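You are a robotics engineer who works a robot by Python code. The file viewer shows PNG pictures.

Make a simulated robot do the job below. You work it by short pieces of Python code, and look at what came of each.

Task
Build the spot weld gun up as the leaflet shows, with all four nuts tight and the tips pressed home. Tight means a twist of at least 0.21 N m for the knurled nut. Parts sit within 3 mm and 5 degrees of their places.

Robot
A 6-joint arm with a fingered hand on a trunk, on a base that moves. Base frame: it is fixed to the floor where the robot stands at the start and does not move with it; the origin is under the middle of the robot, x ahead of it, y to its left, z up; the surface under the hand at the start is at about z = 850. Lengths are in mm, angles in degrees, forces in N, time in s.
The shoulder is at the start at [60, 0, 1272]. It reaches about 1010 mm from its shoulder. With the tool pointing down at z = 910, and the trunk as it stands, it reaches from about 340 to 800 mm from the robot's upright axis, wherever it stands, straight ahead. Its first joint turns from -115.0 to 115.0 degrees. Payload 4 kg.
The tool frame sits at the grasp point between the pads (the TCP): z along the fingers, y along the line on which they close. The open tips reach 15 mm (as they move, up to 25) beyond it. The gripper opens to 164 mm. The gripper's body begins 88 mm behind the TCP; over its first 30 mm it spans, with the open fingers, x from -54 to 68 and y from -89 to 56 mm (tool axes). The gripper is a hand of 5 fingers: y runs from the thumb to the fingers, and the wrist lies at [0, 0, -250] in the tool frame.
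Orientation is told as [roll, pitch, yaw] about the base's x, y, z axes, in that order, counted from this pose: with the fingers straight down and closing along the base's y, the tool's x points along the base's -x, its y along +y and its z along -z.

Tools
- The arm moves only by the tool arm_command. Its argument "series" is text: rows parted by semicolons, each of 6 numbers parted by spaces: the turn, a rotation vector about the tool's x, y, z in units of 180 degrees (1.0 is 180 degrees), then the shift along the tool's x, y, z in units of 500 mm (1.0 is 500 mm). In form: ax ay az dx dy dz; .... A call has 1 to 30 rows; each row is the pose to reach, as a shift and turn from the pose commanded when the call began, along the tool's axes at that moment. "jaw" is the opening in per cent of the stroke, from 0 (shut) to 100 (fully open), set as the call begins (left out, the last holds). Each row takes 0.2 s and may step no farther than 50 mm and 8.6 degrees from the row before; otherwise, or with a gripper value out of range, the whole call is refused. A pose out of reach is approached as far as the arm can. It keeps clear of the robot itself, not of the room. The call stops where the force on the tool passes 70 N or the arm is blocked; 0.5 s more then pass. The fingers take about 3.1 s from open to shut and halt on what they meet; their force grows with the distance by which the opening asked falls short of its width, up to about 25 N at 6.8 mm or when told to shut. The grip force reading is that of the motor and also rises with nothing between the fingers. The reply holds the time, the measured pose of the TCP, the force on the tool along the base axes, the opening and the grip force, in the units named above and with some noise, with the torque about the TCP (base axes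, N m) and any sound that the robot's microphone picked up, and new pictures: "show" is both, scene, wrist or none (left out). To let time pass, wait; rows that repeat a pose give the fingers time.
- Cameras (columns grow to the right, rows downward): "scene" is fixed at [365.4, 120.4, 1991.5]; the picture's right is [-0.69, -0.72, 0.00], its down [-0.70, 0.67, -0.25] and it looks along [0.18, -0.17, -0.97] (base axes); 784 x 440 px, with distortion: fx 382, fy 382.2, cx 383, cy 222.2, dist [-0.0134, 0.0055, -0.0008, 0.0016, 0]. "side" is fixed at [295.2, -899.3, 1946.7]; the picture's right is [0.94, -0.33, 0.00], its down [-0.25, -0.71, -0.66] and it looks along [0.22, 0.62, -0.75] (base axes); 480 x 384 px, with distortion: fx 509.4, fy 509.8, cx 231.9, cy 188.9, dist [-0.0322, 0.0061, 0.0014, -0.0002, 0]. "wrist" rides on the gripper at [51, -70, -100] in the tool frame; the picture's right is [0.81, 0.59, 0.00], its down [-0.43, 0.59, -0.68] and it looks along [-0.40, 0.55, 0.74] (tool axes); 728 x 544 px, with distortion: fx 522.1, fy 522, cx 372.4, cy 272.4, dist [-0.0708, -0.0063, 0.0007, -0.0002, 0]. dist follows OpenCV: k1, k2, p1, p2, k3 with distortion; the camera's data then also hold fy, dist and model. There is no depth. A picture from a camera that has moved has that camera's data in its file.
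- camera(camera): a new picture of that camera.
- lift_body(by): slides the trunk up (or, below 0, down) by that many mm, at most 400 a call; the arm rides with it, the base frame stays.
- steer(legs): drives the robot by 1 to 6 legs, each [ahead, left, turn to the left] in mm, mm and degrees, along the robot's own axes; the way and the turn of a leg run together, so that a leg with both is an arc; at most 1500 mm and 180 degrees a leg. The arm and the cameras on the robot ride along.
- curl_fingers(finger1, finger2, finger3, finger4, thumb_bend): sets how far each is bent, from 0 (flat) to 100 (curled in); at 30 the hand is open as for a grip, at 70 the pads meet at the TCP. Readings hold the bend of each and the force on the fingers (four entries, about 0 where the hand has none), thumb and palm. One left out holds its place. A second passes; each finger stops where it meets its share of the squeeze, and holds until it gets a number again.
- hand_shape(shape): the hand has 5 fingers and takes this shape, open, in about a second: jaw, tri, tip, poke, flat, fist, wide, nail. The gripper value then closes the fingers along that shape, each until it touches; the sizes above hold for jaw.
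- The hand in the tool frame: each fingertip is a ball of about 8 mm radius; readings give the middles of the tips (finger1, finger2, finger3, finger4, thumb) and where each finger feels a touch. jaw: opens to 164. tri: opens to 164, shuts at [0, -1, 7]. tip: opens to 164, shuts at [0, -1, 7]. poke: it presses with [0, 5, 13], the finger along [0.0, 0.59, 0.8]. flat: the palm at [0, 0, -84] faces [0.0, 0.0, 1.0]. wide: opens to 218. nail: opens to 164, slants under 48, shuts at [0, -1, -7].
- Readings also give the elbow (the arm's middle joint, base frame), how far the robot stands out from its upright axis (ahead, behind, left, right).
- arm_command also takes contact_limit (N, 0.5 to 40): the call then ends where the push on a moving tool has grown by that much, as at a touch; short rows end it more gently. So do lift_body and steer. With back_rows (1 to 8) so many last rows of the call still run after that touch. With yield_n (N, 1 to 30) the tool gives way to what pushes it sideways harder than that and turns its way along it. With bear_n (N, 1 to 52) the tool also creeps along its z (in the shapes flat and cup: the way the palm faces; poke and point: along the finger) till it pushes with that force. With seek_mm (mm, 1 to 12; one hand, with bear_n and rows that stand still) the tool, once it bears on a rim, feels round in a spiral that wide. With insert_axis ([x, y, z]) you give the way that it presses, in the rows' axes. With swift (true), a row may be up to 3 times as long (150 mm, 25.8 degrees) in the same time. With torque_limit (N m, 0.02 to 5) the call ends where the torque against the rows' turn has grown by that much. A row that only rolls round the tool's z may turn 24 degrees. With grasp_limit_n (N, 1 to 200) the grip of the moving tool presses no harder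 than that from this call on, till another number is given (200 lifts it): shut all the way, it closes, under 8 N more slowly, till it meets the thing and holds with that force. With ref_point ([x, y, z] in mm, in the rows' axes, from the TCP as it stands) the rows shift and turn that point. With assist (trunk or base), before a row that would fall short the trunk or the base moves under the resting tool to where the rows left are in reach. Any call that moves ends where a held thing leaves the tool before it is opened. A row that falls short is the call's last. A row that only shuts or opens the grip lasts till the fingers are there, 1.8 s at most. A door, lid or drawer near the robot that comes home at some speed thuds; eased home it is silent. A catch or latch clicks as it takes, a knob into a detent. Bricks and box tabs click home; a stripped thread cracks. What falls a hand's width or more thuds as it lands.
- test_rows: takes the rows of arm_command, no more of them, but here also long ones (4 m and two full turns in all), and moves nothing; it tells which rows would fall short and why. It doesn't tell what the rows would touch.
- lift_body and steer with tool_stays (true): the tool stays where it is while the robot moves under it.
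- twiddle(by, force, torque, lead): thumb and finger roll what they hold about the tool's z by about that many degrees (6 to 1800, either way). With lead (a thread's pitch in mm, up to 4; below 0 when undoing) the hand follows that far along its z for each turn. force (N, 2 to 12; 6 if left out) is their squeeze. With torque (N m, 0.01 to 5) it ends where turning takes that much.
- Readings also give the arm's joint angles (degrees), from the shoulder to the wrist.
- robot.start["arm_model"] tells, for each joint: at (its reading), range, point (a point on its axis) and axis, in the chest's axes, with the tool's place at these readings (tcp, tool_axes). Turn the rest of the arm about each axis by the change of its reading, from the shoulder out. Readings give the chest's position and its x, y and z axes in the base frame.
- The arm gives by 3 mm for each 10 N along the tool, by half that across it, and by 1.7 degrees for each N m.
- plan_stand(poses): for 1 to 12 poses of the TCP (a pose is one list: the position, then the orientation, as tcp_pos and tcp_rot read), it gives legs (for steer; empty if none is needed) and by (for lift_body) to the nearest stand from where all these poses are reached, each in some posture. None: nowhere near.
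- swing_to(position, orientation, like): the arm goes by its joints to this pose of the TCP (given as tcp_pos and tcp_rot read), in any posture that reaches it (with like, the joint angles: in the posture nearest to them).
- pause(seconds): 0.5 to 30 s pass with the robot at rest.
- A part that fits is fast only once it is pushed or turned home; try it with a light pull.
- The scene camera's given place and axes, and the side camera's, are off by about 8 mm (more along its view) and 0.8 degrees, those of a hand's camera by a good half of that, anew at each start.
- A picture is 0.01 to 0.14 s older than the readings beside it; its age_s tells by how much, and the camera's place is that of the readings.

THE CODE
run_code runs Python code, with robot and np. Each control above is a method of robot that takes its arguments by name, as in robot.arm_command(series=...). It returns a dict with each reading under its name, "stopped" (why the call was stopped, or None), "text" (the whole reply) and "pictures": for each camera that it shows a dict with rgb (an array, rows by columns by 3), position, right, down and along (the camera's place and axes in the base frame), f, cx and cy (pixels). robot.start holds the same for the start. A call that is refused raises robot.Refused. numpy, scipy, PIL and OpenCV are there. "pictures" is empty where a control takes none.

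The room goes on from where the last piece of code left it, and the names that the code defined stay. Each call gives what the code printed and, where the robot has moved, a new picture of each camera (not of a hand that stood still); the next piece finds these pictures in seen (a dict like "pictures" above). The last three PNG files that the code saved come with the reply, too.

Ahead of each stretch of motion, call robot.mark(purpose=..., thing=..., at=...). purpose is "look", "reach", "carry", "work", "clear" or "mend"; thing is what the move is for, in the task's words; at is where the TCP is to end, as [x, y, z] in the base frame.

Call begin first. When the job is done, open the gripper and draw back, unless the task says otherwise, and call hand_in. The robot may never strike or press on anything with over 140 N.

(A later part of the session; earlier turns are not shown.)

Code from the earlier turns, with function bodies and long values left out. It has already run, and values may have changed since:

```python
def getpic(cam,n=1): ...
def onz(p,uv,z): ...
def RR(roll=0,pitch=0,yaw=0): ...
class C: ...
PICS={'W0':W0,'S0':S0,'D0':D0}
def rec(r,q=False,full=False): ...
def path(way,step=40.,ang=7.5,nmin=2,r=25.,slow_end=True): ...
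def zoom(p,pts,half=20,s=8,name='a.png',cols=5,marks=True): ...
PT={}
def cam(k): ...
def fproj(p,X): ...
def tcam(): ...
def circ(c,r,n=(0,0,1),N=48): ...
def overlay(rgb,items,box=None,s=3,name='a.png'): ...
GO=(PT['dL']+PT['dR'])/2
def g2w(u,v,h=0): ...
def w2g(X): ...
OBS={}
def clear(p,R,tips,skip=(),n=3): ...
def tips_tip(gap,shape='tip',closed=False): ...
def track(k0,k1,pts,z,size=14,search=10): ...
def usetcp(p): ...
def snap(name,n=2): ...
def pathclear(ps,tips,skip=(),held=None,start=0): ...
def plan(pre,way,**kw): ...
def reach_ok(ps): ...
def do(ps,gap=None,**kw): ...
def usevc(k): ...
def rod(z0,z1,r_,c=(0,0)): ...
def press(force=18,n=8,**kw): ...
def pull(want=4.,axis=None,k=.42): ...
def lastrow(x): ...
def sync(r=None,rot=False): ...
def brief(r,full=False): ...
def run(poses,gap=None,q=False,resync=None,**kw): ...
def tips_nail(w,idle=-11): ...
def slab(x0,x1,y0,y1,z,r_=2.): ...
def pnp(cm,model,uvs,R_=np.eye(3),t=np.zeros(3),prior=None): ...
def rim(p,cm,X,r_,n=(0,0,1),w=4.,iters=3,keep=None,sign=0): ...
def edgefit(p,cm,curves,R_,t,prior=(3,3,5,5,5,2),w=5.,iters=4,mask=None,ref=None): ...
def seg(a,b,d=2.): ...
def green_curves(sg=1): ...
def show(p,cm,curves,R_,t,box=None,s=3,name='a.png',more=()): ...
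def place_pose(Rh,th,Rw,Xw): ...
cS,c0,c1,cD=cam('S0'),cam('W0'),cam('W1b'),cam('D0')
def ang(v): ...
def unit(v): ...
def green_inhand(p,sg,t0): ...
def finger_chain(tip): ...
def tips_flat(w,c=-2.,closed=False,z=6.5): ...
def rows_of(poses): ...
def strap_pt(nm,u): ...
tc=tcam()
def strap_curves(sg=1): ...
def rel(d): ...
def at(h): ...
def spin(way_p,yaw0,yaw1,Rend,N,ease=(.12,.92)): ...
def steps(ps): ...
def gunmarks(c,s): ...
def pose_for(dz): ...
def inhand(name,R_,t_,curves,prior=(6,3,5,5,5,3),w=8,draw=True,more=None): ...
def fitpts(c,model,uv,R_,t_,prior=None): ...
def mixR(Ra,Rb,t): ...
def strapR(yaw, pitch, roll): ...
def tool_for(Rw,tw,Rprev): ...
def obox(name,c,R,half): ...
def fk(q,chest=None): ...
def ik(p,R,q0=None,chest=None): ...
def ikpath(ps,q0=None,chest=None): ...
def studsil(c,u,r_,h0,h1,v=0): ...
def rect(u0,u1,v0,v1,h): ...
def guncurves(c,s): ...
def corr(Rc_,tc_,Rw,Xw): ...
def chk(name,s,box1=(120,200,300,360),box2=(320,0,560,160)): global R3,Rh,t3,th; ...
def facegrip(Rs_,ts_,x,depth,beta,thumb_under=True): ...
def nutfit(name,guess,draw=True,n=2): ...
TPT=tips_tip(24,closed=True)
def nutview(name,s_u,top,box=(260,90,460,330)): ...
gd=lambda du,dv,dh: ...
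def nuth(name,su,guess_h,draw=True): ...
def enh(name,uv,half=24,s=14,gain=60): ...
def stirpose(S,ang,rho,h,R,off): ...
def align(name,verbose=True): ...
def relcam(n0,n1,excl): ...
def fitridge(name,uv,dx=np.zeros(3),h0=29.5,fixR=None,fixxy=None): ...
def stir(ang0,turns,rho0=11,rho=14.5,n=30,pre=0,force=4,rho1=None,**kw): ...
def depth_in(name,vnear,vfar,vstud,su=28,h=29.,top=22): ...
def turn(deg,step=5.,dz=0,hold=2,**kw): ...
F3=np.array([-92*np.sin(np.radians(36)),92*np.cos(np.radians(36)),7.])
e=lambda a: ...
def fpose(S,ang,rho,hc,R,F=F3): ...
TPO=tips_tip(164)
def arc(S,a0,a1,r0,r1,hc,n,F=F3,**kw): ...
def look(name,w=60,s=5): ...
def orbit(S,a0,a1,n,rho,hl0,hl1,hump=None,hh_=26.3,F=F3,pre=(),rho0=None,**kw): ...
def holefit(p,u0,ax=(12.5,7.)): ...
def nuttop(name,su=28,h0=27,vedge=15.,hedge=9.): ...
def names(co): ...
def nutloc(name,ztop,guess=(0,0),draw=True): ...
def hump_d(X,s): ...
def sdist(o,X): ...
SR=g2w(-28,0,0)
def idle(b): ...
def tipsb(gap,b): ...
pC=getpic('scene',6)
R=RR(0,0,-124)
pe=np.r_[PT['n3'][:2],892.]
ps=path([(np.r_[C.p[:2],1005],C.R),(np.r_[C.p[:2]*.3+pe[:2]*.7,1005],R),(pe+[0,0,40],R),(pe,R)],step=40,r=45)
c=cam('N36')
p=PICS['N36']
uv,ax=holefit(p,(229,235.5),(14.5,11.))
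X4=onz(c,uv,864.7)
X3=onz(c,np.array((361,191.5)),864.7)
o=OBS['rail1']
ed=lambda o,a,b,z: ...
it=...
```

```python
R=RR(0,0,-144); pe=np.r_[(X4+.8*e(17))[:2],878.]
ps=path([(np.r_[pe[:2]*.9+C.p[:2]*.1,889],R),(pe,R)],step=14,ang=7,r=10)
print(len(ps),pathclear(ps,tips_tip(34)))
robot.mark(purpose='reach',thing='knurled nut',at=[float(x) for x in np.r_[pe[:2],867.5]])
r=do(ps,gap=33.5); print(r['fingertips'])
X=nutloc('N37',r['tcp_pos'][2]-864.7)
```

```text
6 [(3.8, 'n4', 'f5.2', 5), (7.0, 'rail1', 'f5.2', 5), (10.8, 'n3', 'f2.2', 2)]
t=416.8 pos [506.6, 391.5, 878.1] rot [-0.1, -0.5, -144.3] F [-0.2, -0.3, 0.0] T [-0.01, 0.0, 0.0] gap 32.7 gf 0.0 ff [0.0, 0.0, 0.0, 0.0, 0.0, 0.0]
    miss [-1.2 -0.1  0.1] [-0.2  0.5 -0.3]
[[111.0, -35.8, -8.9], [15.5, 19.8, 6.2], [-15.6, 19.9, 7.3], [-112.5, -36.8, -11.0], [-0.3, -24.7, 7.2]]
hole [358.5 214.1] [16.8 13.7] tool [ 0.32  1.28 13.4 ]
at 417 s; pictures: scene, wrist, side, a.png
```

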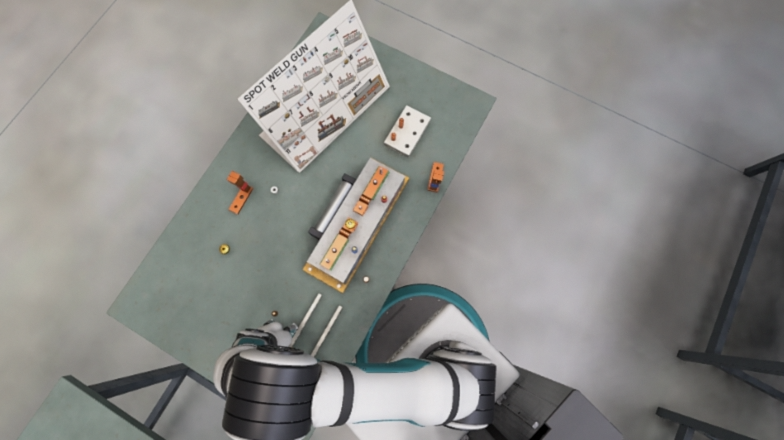

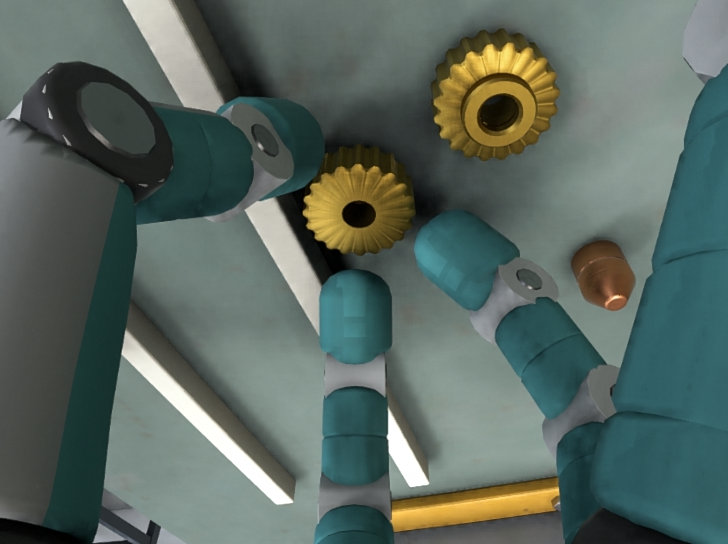

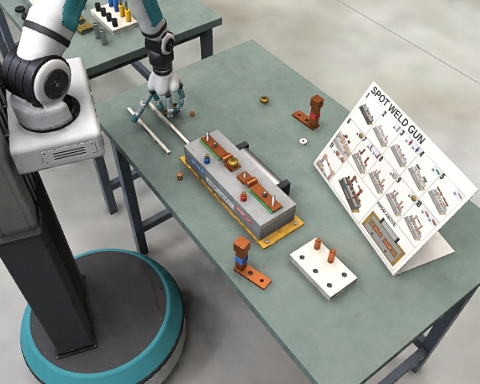

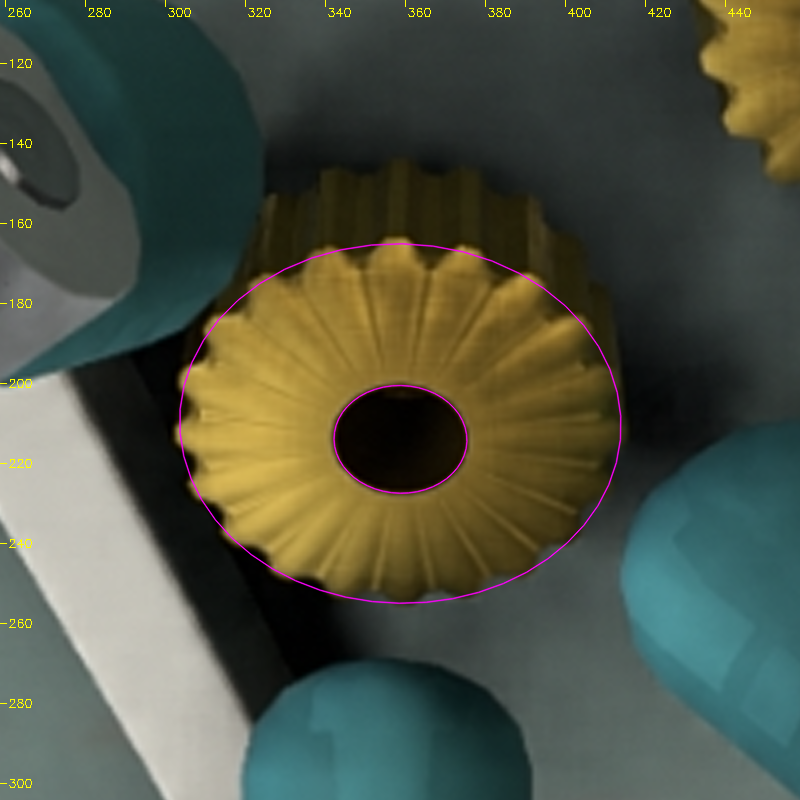

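```python
p1=rel([.6,1.2,0]); dz=C.last['tcp_pos'][2]-867.3
r=run([(p1-[0,0,dz*f],C.R) for f in(.35,.7,1)],contact_limit=2.5,resync=False)
if not r['stopped']:
    r=run([(C.p,C.R)]*2,gap=0,grasp_limit_n=8,resync=False); print(r['fingertips'],r.get('touch'))
    robot.mark(purpose='carry',thing='knurled nut (right centre stud)',at=[float(x) for x in g2w(-28,0,33)])
    r=run([(C.p+[0,0,z],C.R) for z in(3,10,18,22)],resync=False); print(r['fingertips'],r.get('touch'))
    X=nutloc('N38',2.4)
```

```text
t=417.9 pos [508.0, 390.9, 865.4] rot [0.0, -0.5, -144.2] F [0.7, -0.1, 0.4] T [0.0, -0.02, -0.02] gap 32.7 gf 0.0 ff [0.0, 0.1, 0.0, 0.0, 0.0, 0.0]
    miss [-0.5 -0.  -1.8] [-0.3  0.4 -0.2]
t=419.6 pos [508.1, 391.1, 865.6] rot [0.0, -0.5, -144.2] F [0.5, -0.9, 1.0] T [0.01, 0.0, 0.0] gap 21.2 gf 7.9 ff [0.1, 6.2, 4.6, 0.4, 8.2, 0.1]
    mean force : [0.09, -0.04, 0.87]
    touch : [None, [8.1, 10.8, 8.3], [-8.0, 10.3, 7.2], [-95.1, -30.9, 5.2], [0.4, -13.9, 7.5]]
    miss [-0.4  0.2 -1.6] [-0.3  0.4 -0.2]
[[96.7, -31.3, 2.3], [11.3, 16.1, 7.0], [-11.7, 14.4, 6.2], [-100.4, -33.0, -0.4], [0.3, -18.9, 6.6]] [None, [8.1, 10.8, 8.3], [-8.0, 10.3, 7.2], [-95.1, -30.9, 5.2], [0.4, -13.9, 7.5]]
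t=420.7 pos [508.5, 390.1, 888.0] rot [0.0, -0.5, -144.2] F [-0.6, 0.1, 0.0] T [-0.03, -0.01, 0.0] gap 21.2 gf 8.0 ff [0.0, 5.4, 4.6, 0.1, 7.9, 0.0]
    touch : [None, [7.2, 10.7, 6.5], [-7.9, 10.6, 7.0], None, [0.5, -14.1, 7.4]]
    miss [ 0.  -0.8 -1.2] [-0.3  0.4 -0.2]
[[88.8, -28.6, 4.4], [11.3, 16.1, 7.0], [-11.7, 14.4, 6.2], [-97.0, -32.2, 1.9], [0.3, -18.9, 6.6]] [None, [7.2, 10.7, 6.5], [-7.9, 10.6, 7.0], None, [0.5, -14.1, 7.4]]
hole [349.2 239.9] [18.1 14.1] tool [-1.19 -0.21  2.4 ]
at 421 s; pictures: scene, wrist, side, a.png
```

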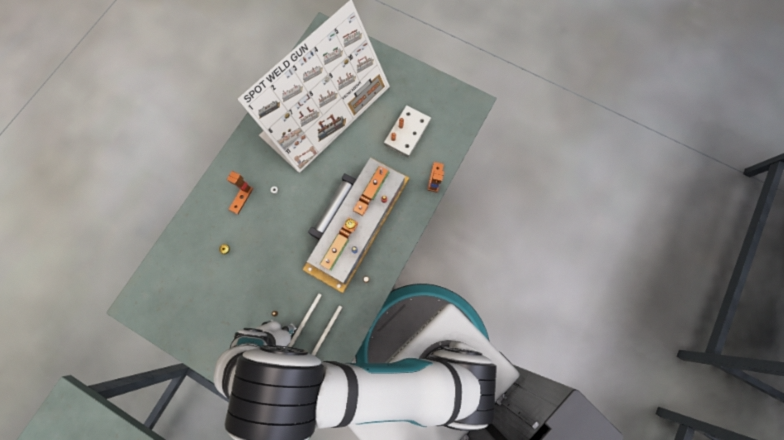

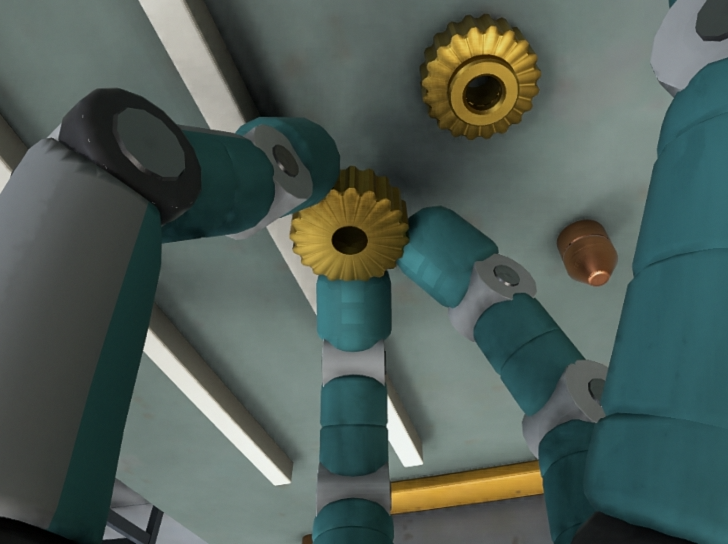

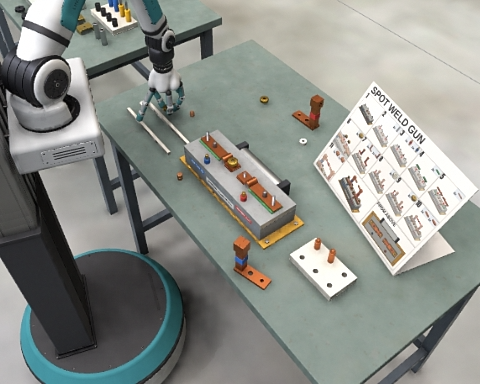

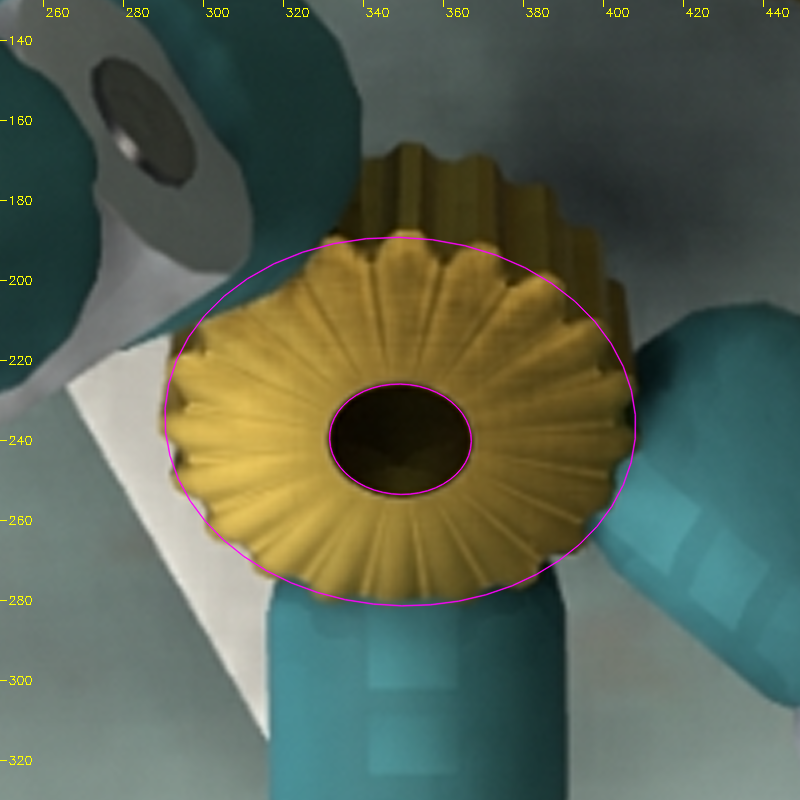

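```python
OBS.pop('n4',None); NUT=np.array([-.45,-1.1,1.2])
for yaw in(-20,-30,-37,-44,-50,-60,-70,-80):
    R=RR(0,0,yaw); print(yaw,sorted(sum([clear(fpose(SR,a,13,21,R),R,TPO,skip=('cstudR','humpR','strapR','padR','nutL'),n=2) for a in range(0,360,20)],[]))[:1],clear(SR+[0,0,31.7],R,tipsb(22,30),skip=('cstudR',),n=1),clear(SR+[0,0,31.7],R,tipsb(22,14),skip=('cstudR',),n=1))
R=RR(0,0,-32); pe=g2w(-28,.4,22.5+7)-R@(NUT+[0,0,15.3])
ps=spin([C.p+[0,0,90],np.r_[C.p[:2]*.75+pe[:2]*.25,1020],np.r_[pe[:2]*.9+C.p[:2]*.1,1015],pe+[0,0,40],pe],-144,-32,R,26,ease=(.1,.88))
print(steps(ps),pathclear(ps,TPT),ikpath(ps)[-1].round(0))
```

```text
-20 [(-5.0, 'studR', 'f4.2')] [(2.3, 'humpR', 'f5.2')] [(2.3, 'humpR', 'f5.2')]
-30 [(12.8, 'gun', 'f2.2')] [(3.6, 'humpR', 'f5.2')] [(3.6, 'humpR', 'f5.2')]
-37 [(3.4, 'fitL', 'f2.2')] [(4.8, 'humpR', 'f5.2')] [(4.8, 'humpR', 'f5.2')]
-44 [(-5.7, 'fitL2', 'f2.2')] [(3.3, 'dowR', 'f4.2')] [(6.3, 'humpR', 'f5.2')]
-50 [(-11.2, 'fitL2', 'f2.2')] [(-4.9, 'dowR', 'f4.2')] [(4.1, 'studR', 'f4.2')]
-60 [(-4.2, 'fitL2', 'f2.2')] [(-4.1, 'dowR', 'f4.2')] [(5.2, 'studR', 'f4.2')]
-70 [(-2.5, 'humpL', 'f2.2')] [(5.3, 'humpR', 'f3.2')] [(2.1, 'fitL2', 'f1.2')]
-80 [(-2.7, 'humpL', 'f2.2')] [(1.4, 'humpL', 'f1.2')] [(3.6, 'humpR', 'f3.2')]
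(np.float64(25.2), np.float64(7.8)) [(11.1, 'cstudR', 'f5.2', 25), (15.3, 'rail2', 'f4.2', 0), (16.2, 'humpR', 'f5.2', 25), (19.6, 'rail1', 'f5.2', 0)] [ 17.  33.   0. 116.   0.  31. -76.   0.]
at 421 s; pictures: none, as the robot has not moved
```

```python
r=do(ps)
def nutview(name,s_u,top,hs=8.5,box=(260,90,460,330)):
    X=nutloc(name,NUT[2],NUT[:2],draw=False); p=PICS[name]; c=cam(name); r=C.last; Rt=RR(*r['tcp_rot']); pt=np.array(r['tcp_pos'])
    W=pt+Rt@X; print('nut top in gun',np.round(w2g(W),2))
    s=np.sign(s_u)
    it=gunmarks(c,s)+gunmarks(c,-s)+[(c,q,(0,255,0)) for q in studsil(c,s_u,4,hs,top)]+[(c,circ(W,14.3),(255,0,255)),(c,circ(W,4.3),(255,0,255)),(c,circ(g2w(s_u,0,hs),4),(0,255,0)),(c,circ(g2w(28,0,24.4),4.3),(0,255,0))]
    overlay(p['rgb'],it,None,1.6,'a.png'); overlay(p['rgb'],it,box,5,'b.png')
    return W
if not r['stopped']: W=nutview('N39',-28,22.5,9)
```

```text
t=426.3 pos [626.0, -20.6, 968.8] rot [-0.2, 0.1, -32.3] F [-1.0, 0.4, -0.3] T [0.0, 0.02, -0.02] gap 21.5 gf 8.1 ff [0.0, 5.3, 4.0, 0.1, 7.6, 0.0]
    touch : [None, [7.1, 11.8, 6.6], [-8.2, 10.2, 6.1], None, [1.1, -14.0, 6.3]]
    miss [-0.9 -0.5 -0.7] [-0.1  0.2 -0.3]
hole [349.4 240.6] [18.1 13.9] tool [-0.68 -0.77  1.2 ]
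nut top in gun [-28.15  -0.21  44.12]
at 426 s; pictures: scene, wrist, side, a.png, b.png
```

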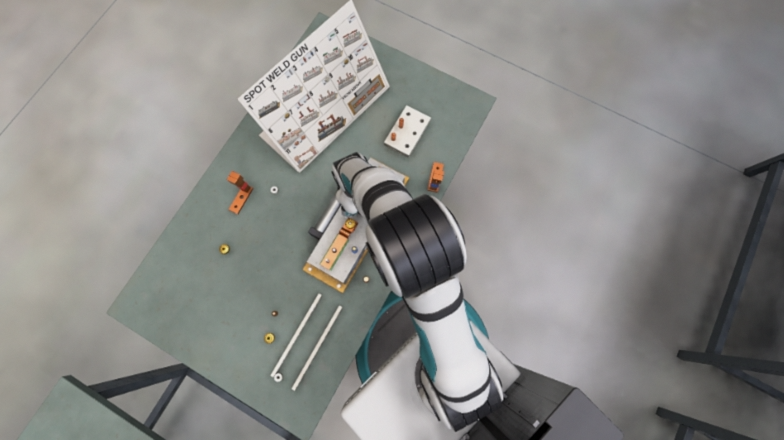

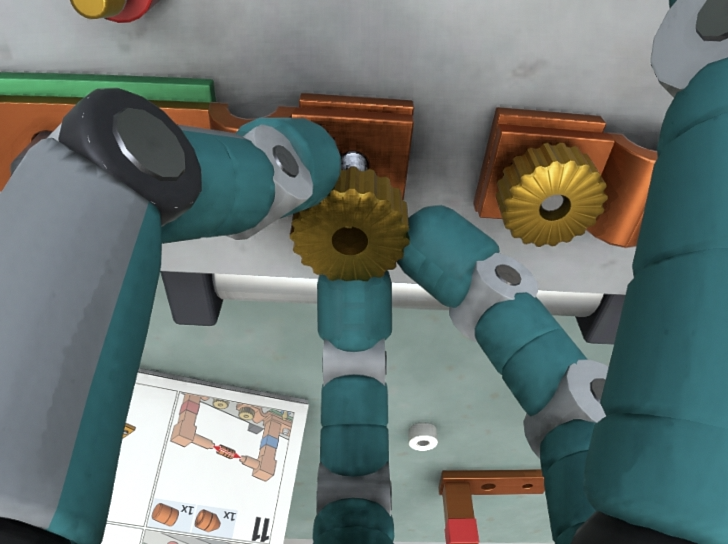

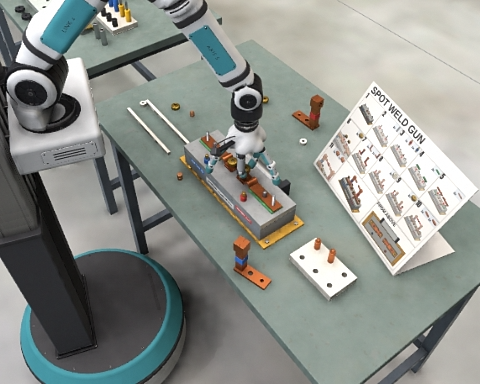

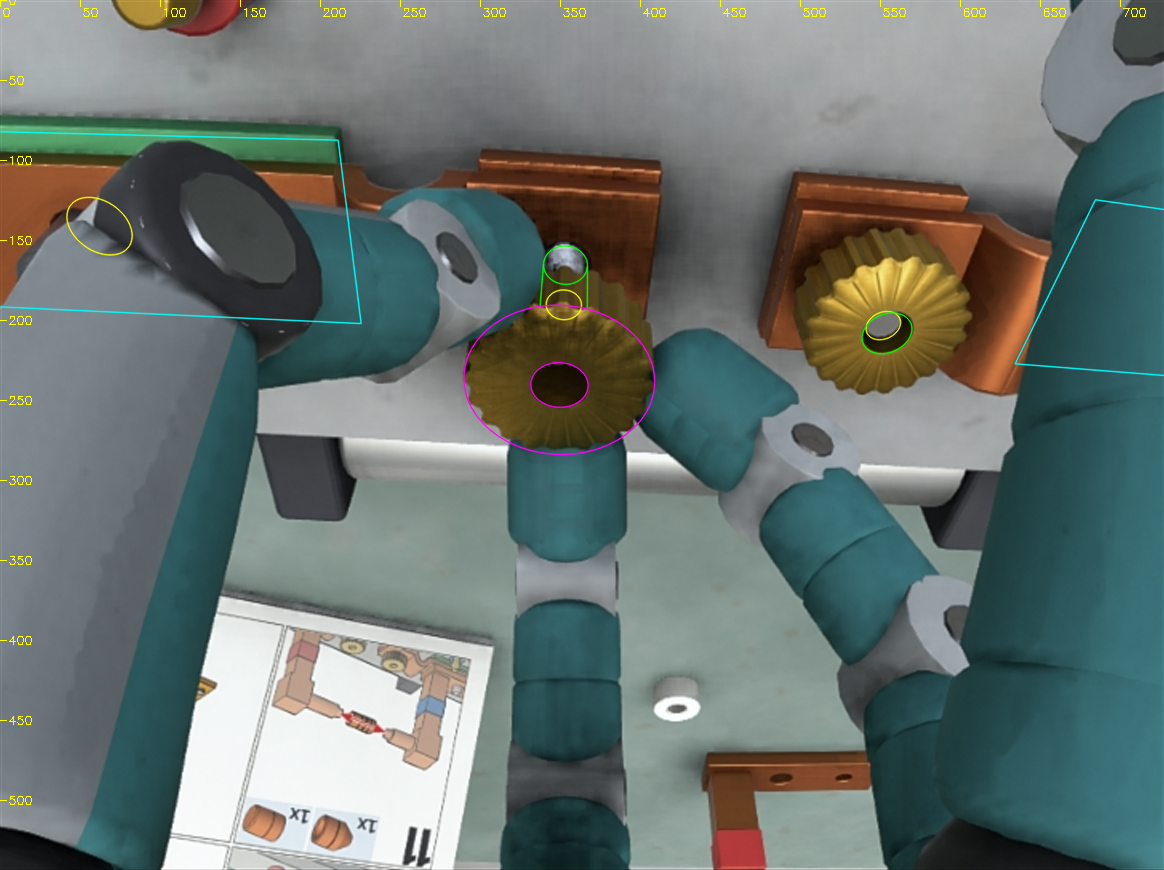

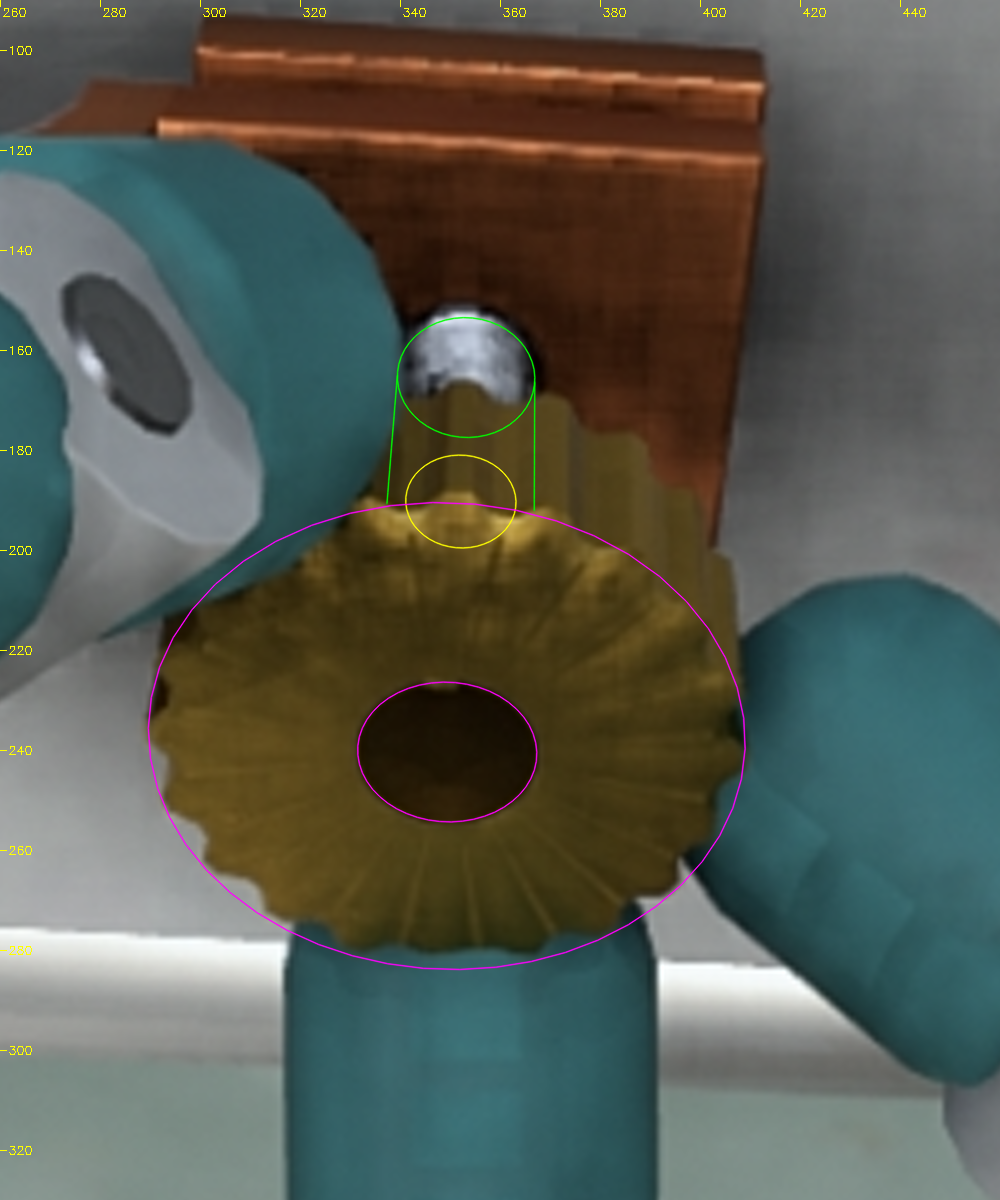

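```python
p1=C.p+gd(.1,.2,0)
r=run([(p1-[0,0,z],C.R) for z in(3,5.5,7.5,9.5,11.5,13,14.5,16,17.5)],contact_limit=2.5,resync=False)
W=nutview('N40',-28,22.5,9)
```

```text
t=428.5 pos [627.3, -20.5, 955.9] rot [-0.2, 0.1, -32.3] F [1.2, -0.9, -0.5] T [0.0, -0.04, 0.02] gap 21.2 gf 8.3 ff [0.0, 5.2, 4.8, 0.1, 7.6, 0.1]
   STOPPED: stopped in row 8: the force on the tool changed by as much as was asked; the commanded pose now lies on the row's line, as far along as the tool got
    touch : [None, [7.0, 11.7, 6.0], [-8.3, 10.8, 7.5], None, [1.1, -15.1, 7.1]]
    miss [ 0.4 -0.5  4. ] [-0.1  0.2 -0.3]
hole [349.6 240.8] [18.  14.1] tool [-0.68 -0.68  1.2 ]
nut top in gun [-28.38   1.13  31.22]
at 429 s; pictures: scene, wrist, side, a.png, b.png
```

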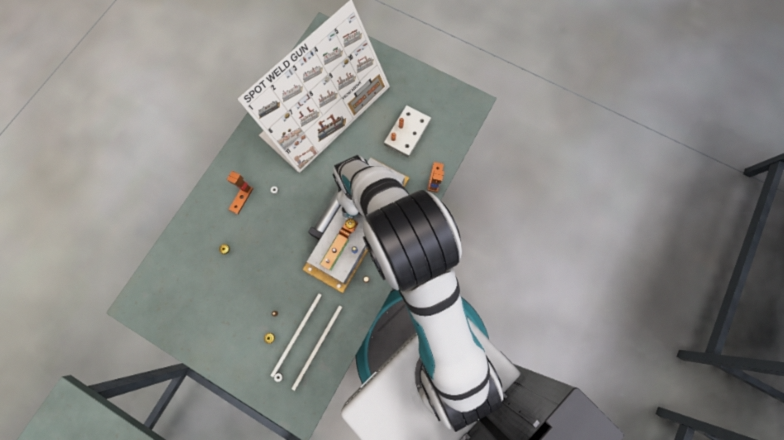

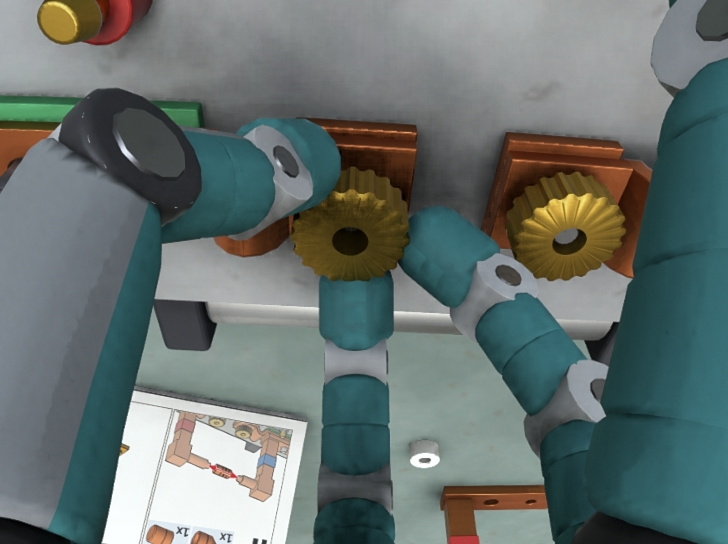

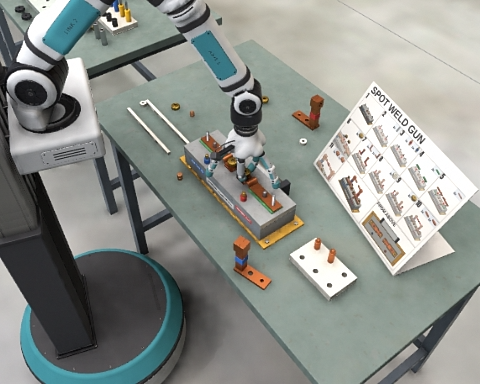

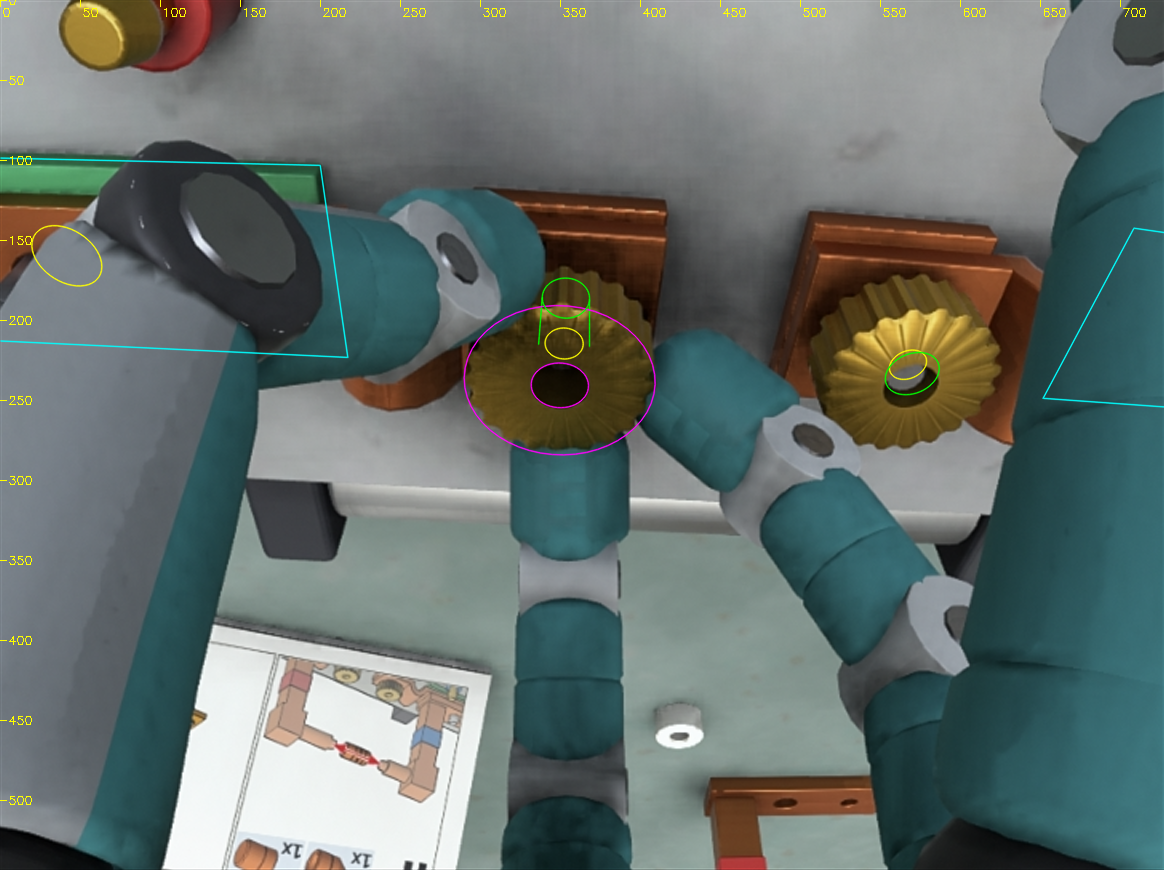

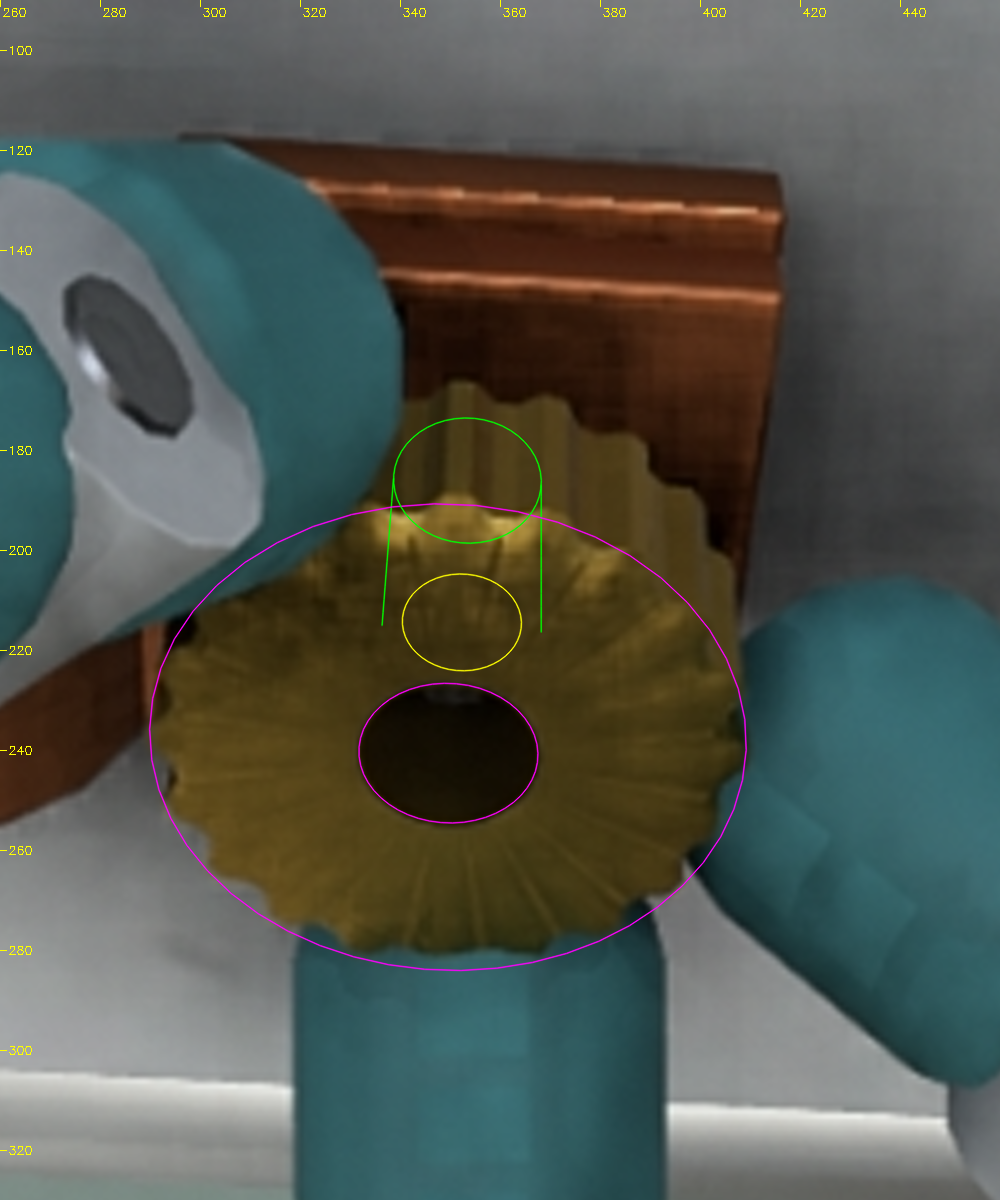

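```python
robot.mark(purpose='work',thing='knurled nut (right centre stud)',at=[float(x) for x in g2w(-28,0,27)])
r=rec(robot.curl_fingers(finger1=15,finger4=15,finger2=72,finger3=72,thumb_bend=72)); print(r['bend'],r['fingertips'])
tp=r['fingertips']; print([clear(C.p-[0,0,1],RR(0,0,y),tp,skip=('cstudR',),n=1)[0] for y in(-45,-50,-55,-60,-68,-75,-85,-90)])
```

```text
t=429.6 pos [626.4, -20.5, 955.5] rot [-0.3, 0.1, -32.3] F [-0.2, -3.4, 2.1] T [-0.06, 0.06, 0.0] gap 86.4 gf 3.2 ff [0.0, 1.3, 1.0, 0.1, 4.9, 0.0]
    mean force : [0.07, -2.14, 1.22]
    touch : [None, [7.4, 12.0, 8.2], [-7.6, 11.1, 7.0], None, [0.7, -13.0, 8.9]]
[18.0, 64.0, 64.0, 17.0, 67.0] [[99.7, -32.3, -1.9], [11.9, 15.8, 7.6], [-12.5, 16.2, 6.8], [-101.1, -32.7, -2.2], [-0.1, -19.8, 9.6]]
[(4.8, 'humpR', 'f5.2'), (4.9, 'strapR', 'f5.2'), (4.6, 'studR', 'f4.2'), (5.2, 'strapR', 'f5.2'), (3.9, 'fitL2', 'f1.2'), (3.9, 'humpR', 'f3.2'), (2.2, 'humpR', 'f3.2'), (1.6, 'humpR', 'f3.2')]
at 430 s; pictures: scene, wrist, side
```

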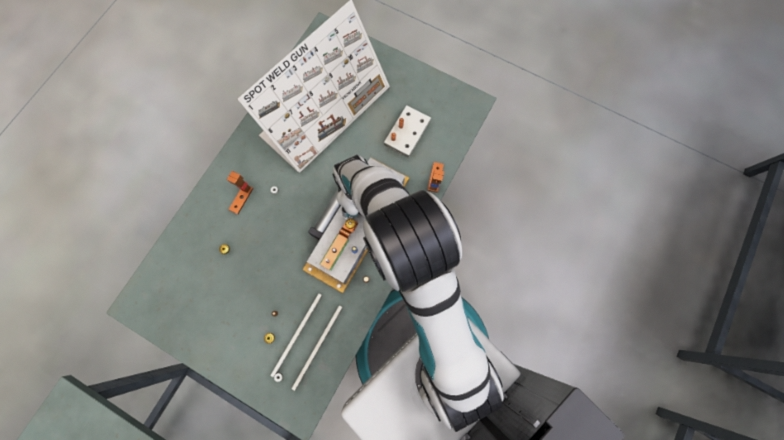

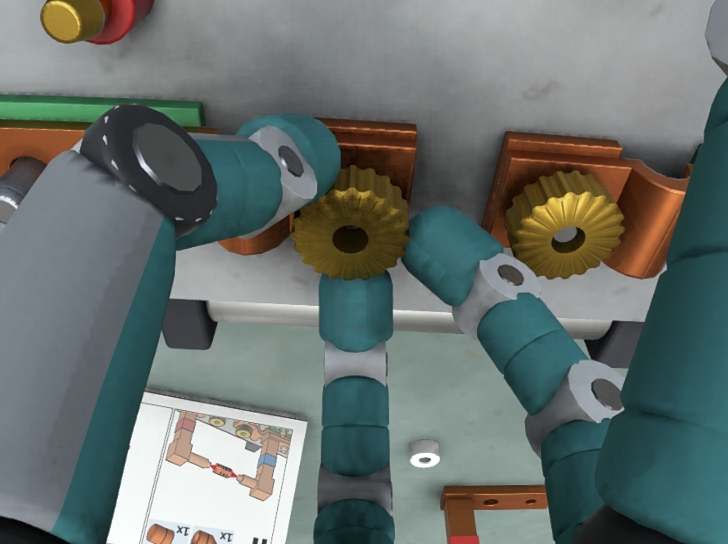

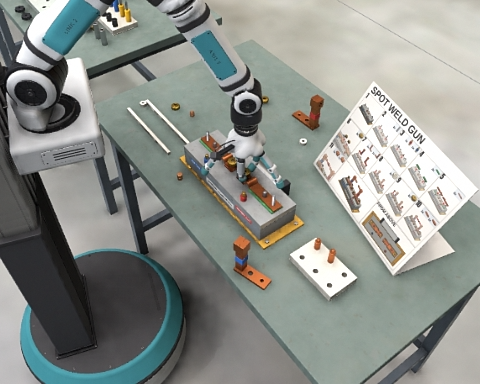

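```python
r=turn(60,step=8,dz=-.5,hold=0,torque_limit=.15); print(r['fingertips'])
X=nutloc('N41',1.2)
```

```text
t=431.5 pos [626.5, -20.0, 955.5] rot [-0.3, -0.4, -92.3] F [-2.4, 0.0, 1.3] T [-0.01, 0.05, 0.06] gap 90.0 gf 3.4 ff [0.0, 0.9, 1.1, 0.0, 4.2, 0.0]
    touch : [None, [6.7, 12.8, 7.9], [-8.7, 10.9, 6.1], None, [0.6, -13.1, 10.2]]
    miss [-0.4  0.   0.1] [-0.4  0.3 -0.3]
[[103.1, -33.4, -3.7], [11.6, 17.3, 8.9], [-12.5, 16.2, 6.8], [-103.0, -32.6, -4.1], [-0.3, -18.7, 10.2]]
hole [351.6 239.9] [17.9 13.9] tool [-0.11 -0.61  1.2 ]
at 431 s; pictures: scene, wrist, side, a.png
```

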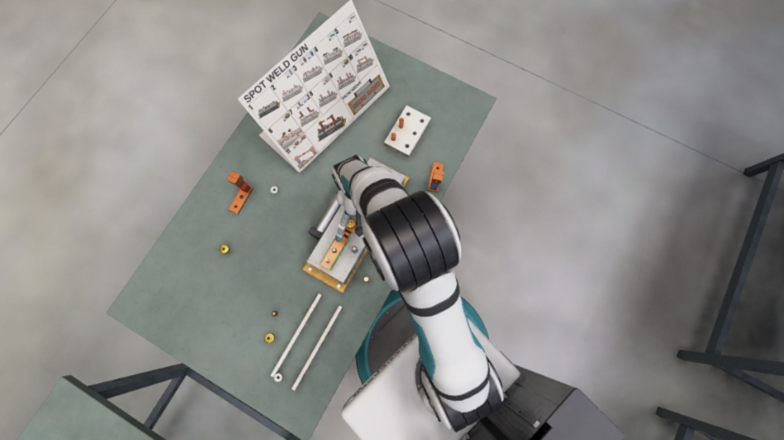

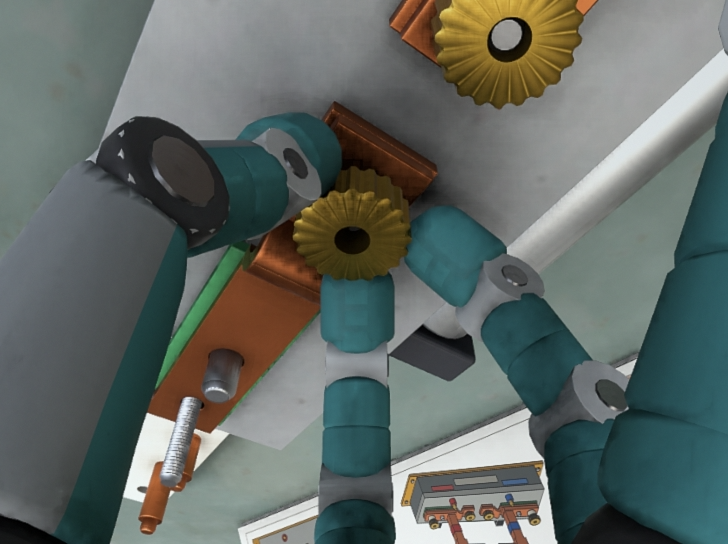

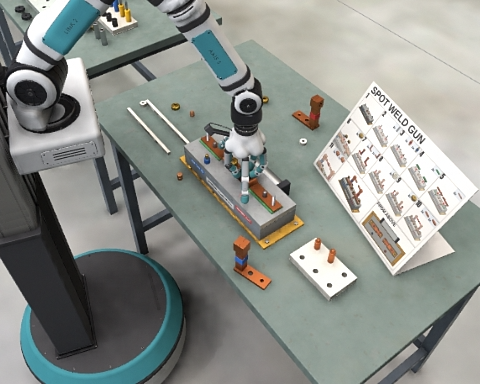

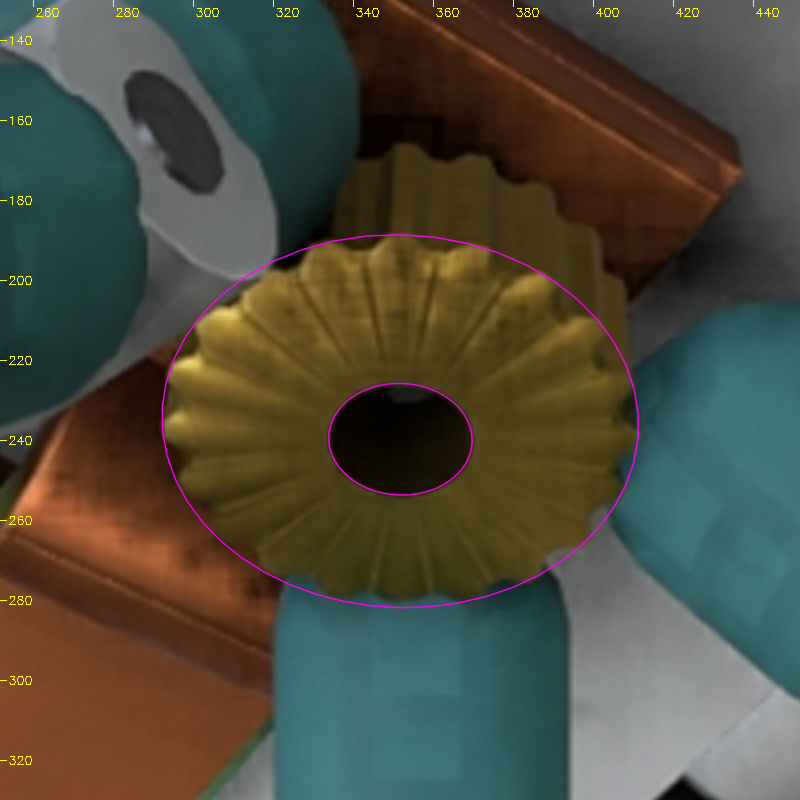

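```python
SRc=C.p+C.R@np.array([-.1,-.6,0]); SRc[2]=GO[2]; print(w2g(SRc).round(2)); SRc=(SRc+g2w(-28,.2,0))/2
OBS['nutR']=('c',SRc[:2].copy(),14.3,GO[2]+9,GO[2]+30.6); OBS.pop('cstudR',None)
def to_orbit(S,yaw0,YW,hc,hh,N=13,rho=28.5,F=F3,fa=54):
    R=RR(0,0,YW); pe=fpose(S,YW+fa,rho,hc,R,F); ps=[(C.p+[0,0,2],C.R),(C.p+[0,0,9],C.R)]; P0=np.r_[C.p[:2],hh]
    for i in range(1,N+1):
        s=i/N; s=min(1,1.05*(.55*s+.45*(3*s*s-2*s**3))); z=hh if i<N-2 else np.interp(i,[N-3,N+1.5],[hh,pe[2]])
        ps.append((np.r_[(P0+(pe-P0)*s)[:2],z],RR(0,0,yaw0+(YW-yaw0)*s)))
    return ps+[(pe+[0,0,1],R),(pe,R)]
YW=-32; ps=to_orbit(SRc,-92,YW,26.4,GO[2]+50)
print(steps(ps),[clear(pp,Rr,tips_tip(min(164,24+53*.2*(i+1))),n=1)[0] for i,(pp,Rr) in enumerate(ps)],ikpath(ps)[-1].round(0))
r=do(ps,gap=164,grasp_limit_n=20,resync=False); print(r['fingertips'])
def orbview(name,S,h):
    p=snap(name,2); Xt=C.R.T@(S+[0,0,h]-C.p); u=fproj(tc,Xt)[0]
    overlay(p['rgb'],[(tc,circ(Xt+[0,0,.5],14.3),(255,0,255)),(tc,circ(Xt,4.3),(255,0,255)),(tc,[F3],(255,0,0))],(u[0]-80,u[1]-90,u[0]+80,u[1]+70),5,'a.png')
orbview('N42',SRc,30.4); h=nuttop('N42',su=-28,h0=30,vedge=-15)
```

```text
[-26.77   0.39   0.  ]
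(np.float64(9.7), np.float64(5.9)) [(2.0, 'nutR', 'f5.2'), (7.8, 'nutR', 'f5.2'), (14.6, 'nutR', 'f2.2'), (15.8, 'nutR', 'f2.2'), (16.8, 'nutR', 'f2.2'), (18.2, 'humpR', 'f3.2'), (15.9, 'nutL', 'f2.2'), (11.3, 'nutL', 'f2.2'), (10.6, 'nutL', 'f2.2'), (10.6, 'nutL', 'f2.2'), (10.7, 'nutL', 'f2.2'), (12.8, 'nutR', 'f3.2'), (9.9, 'nutR', 'f3.2'), (5.0, 'nutR', 'f3.2'), (3.6, 'nutR', 'f3.2'), (2.0, 'nutR', 'f3.2'), (1.5, 'nutR', 'f3.2')] [ 23.  31.   0. 124.  -0.  25. -81.   0.]
t=435.1 pos [566.1, -43.8, 957.4] rot [-0.5, 0.3, -32.3] F [0.5, -0.2, 0.4] T [0.02, 0.0, 0.03] gap 164.1 gf 0.1 ff [0.0, 0.1, 0.0, 0.0, 0.0, 0.1]
    miss [-1.4  0.7  0.5] [-0.3  0.5 -0.3]
[[113.0, -37.2, -10.7], [53.5, 73.0, 7.5], [-53.4, 73.0, 6.7], [-113.4, -37.5, -11.0], [0.4, -90.4, 6.6]]
N42 hole [353.9 390.3] [13.2  7.7] edge off 2.11 top h 29.26
at 435 s; pictures: scene, wrist, side, a.png
```

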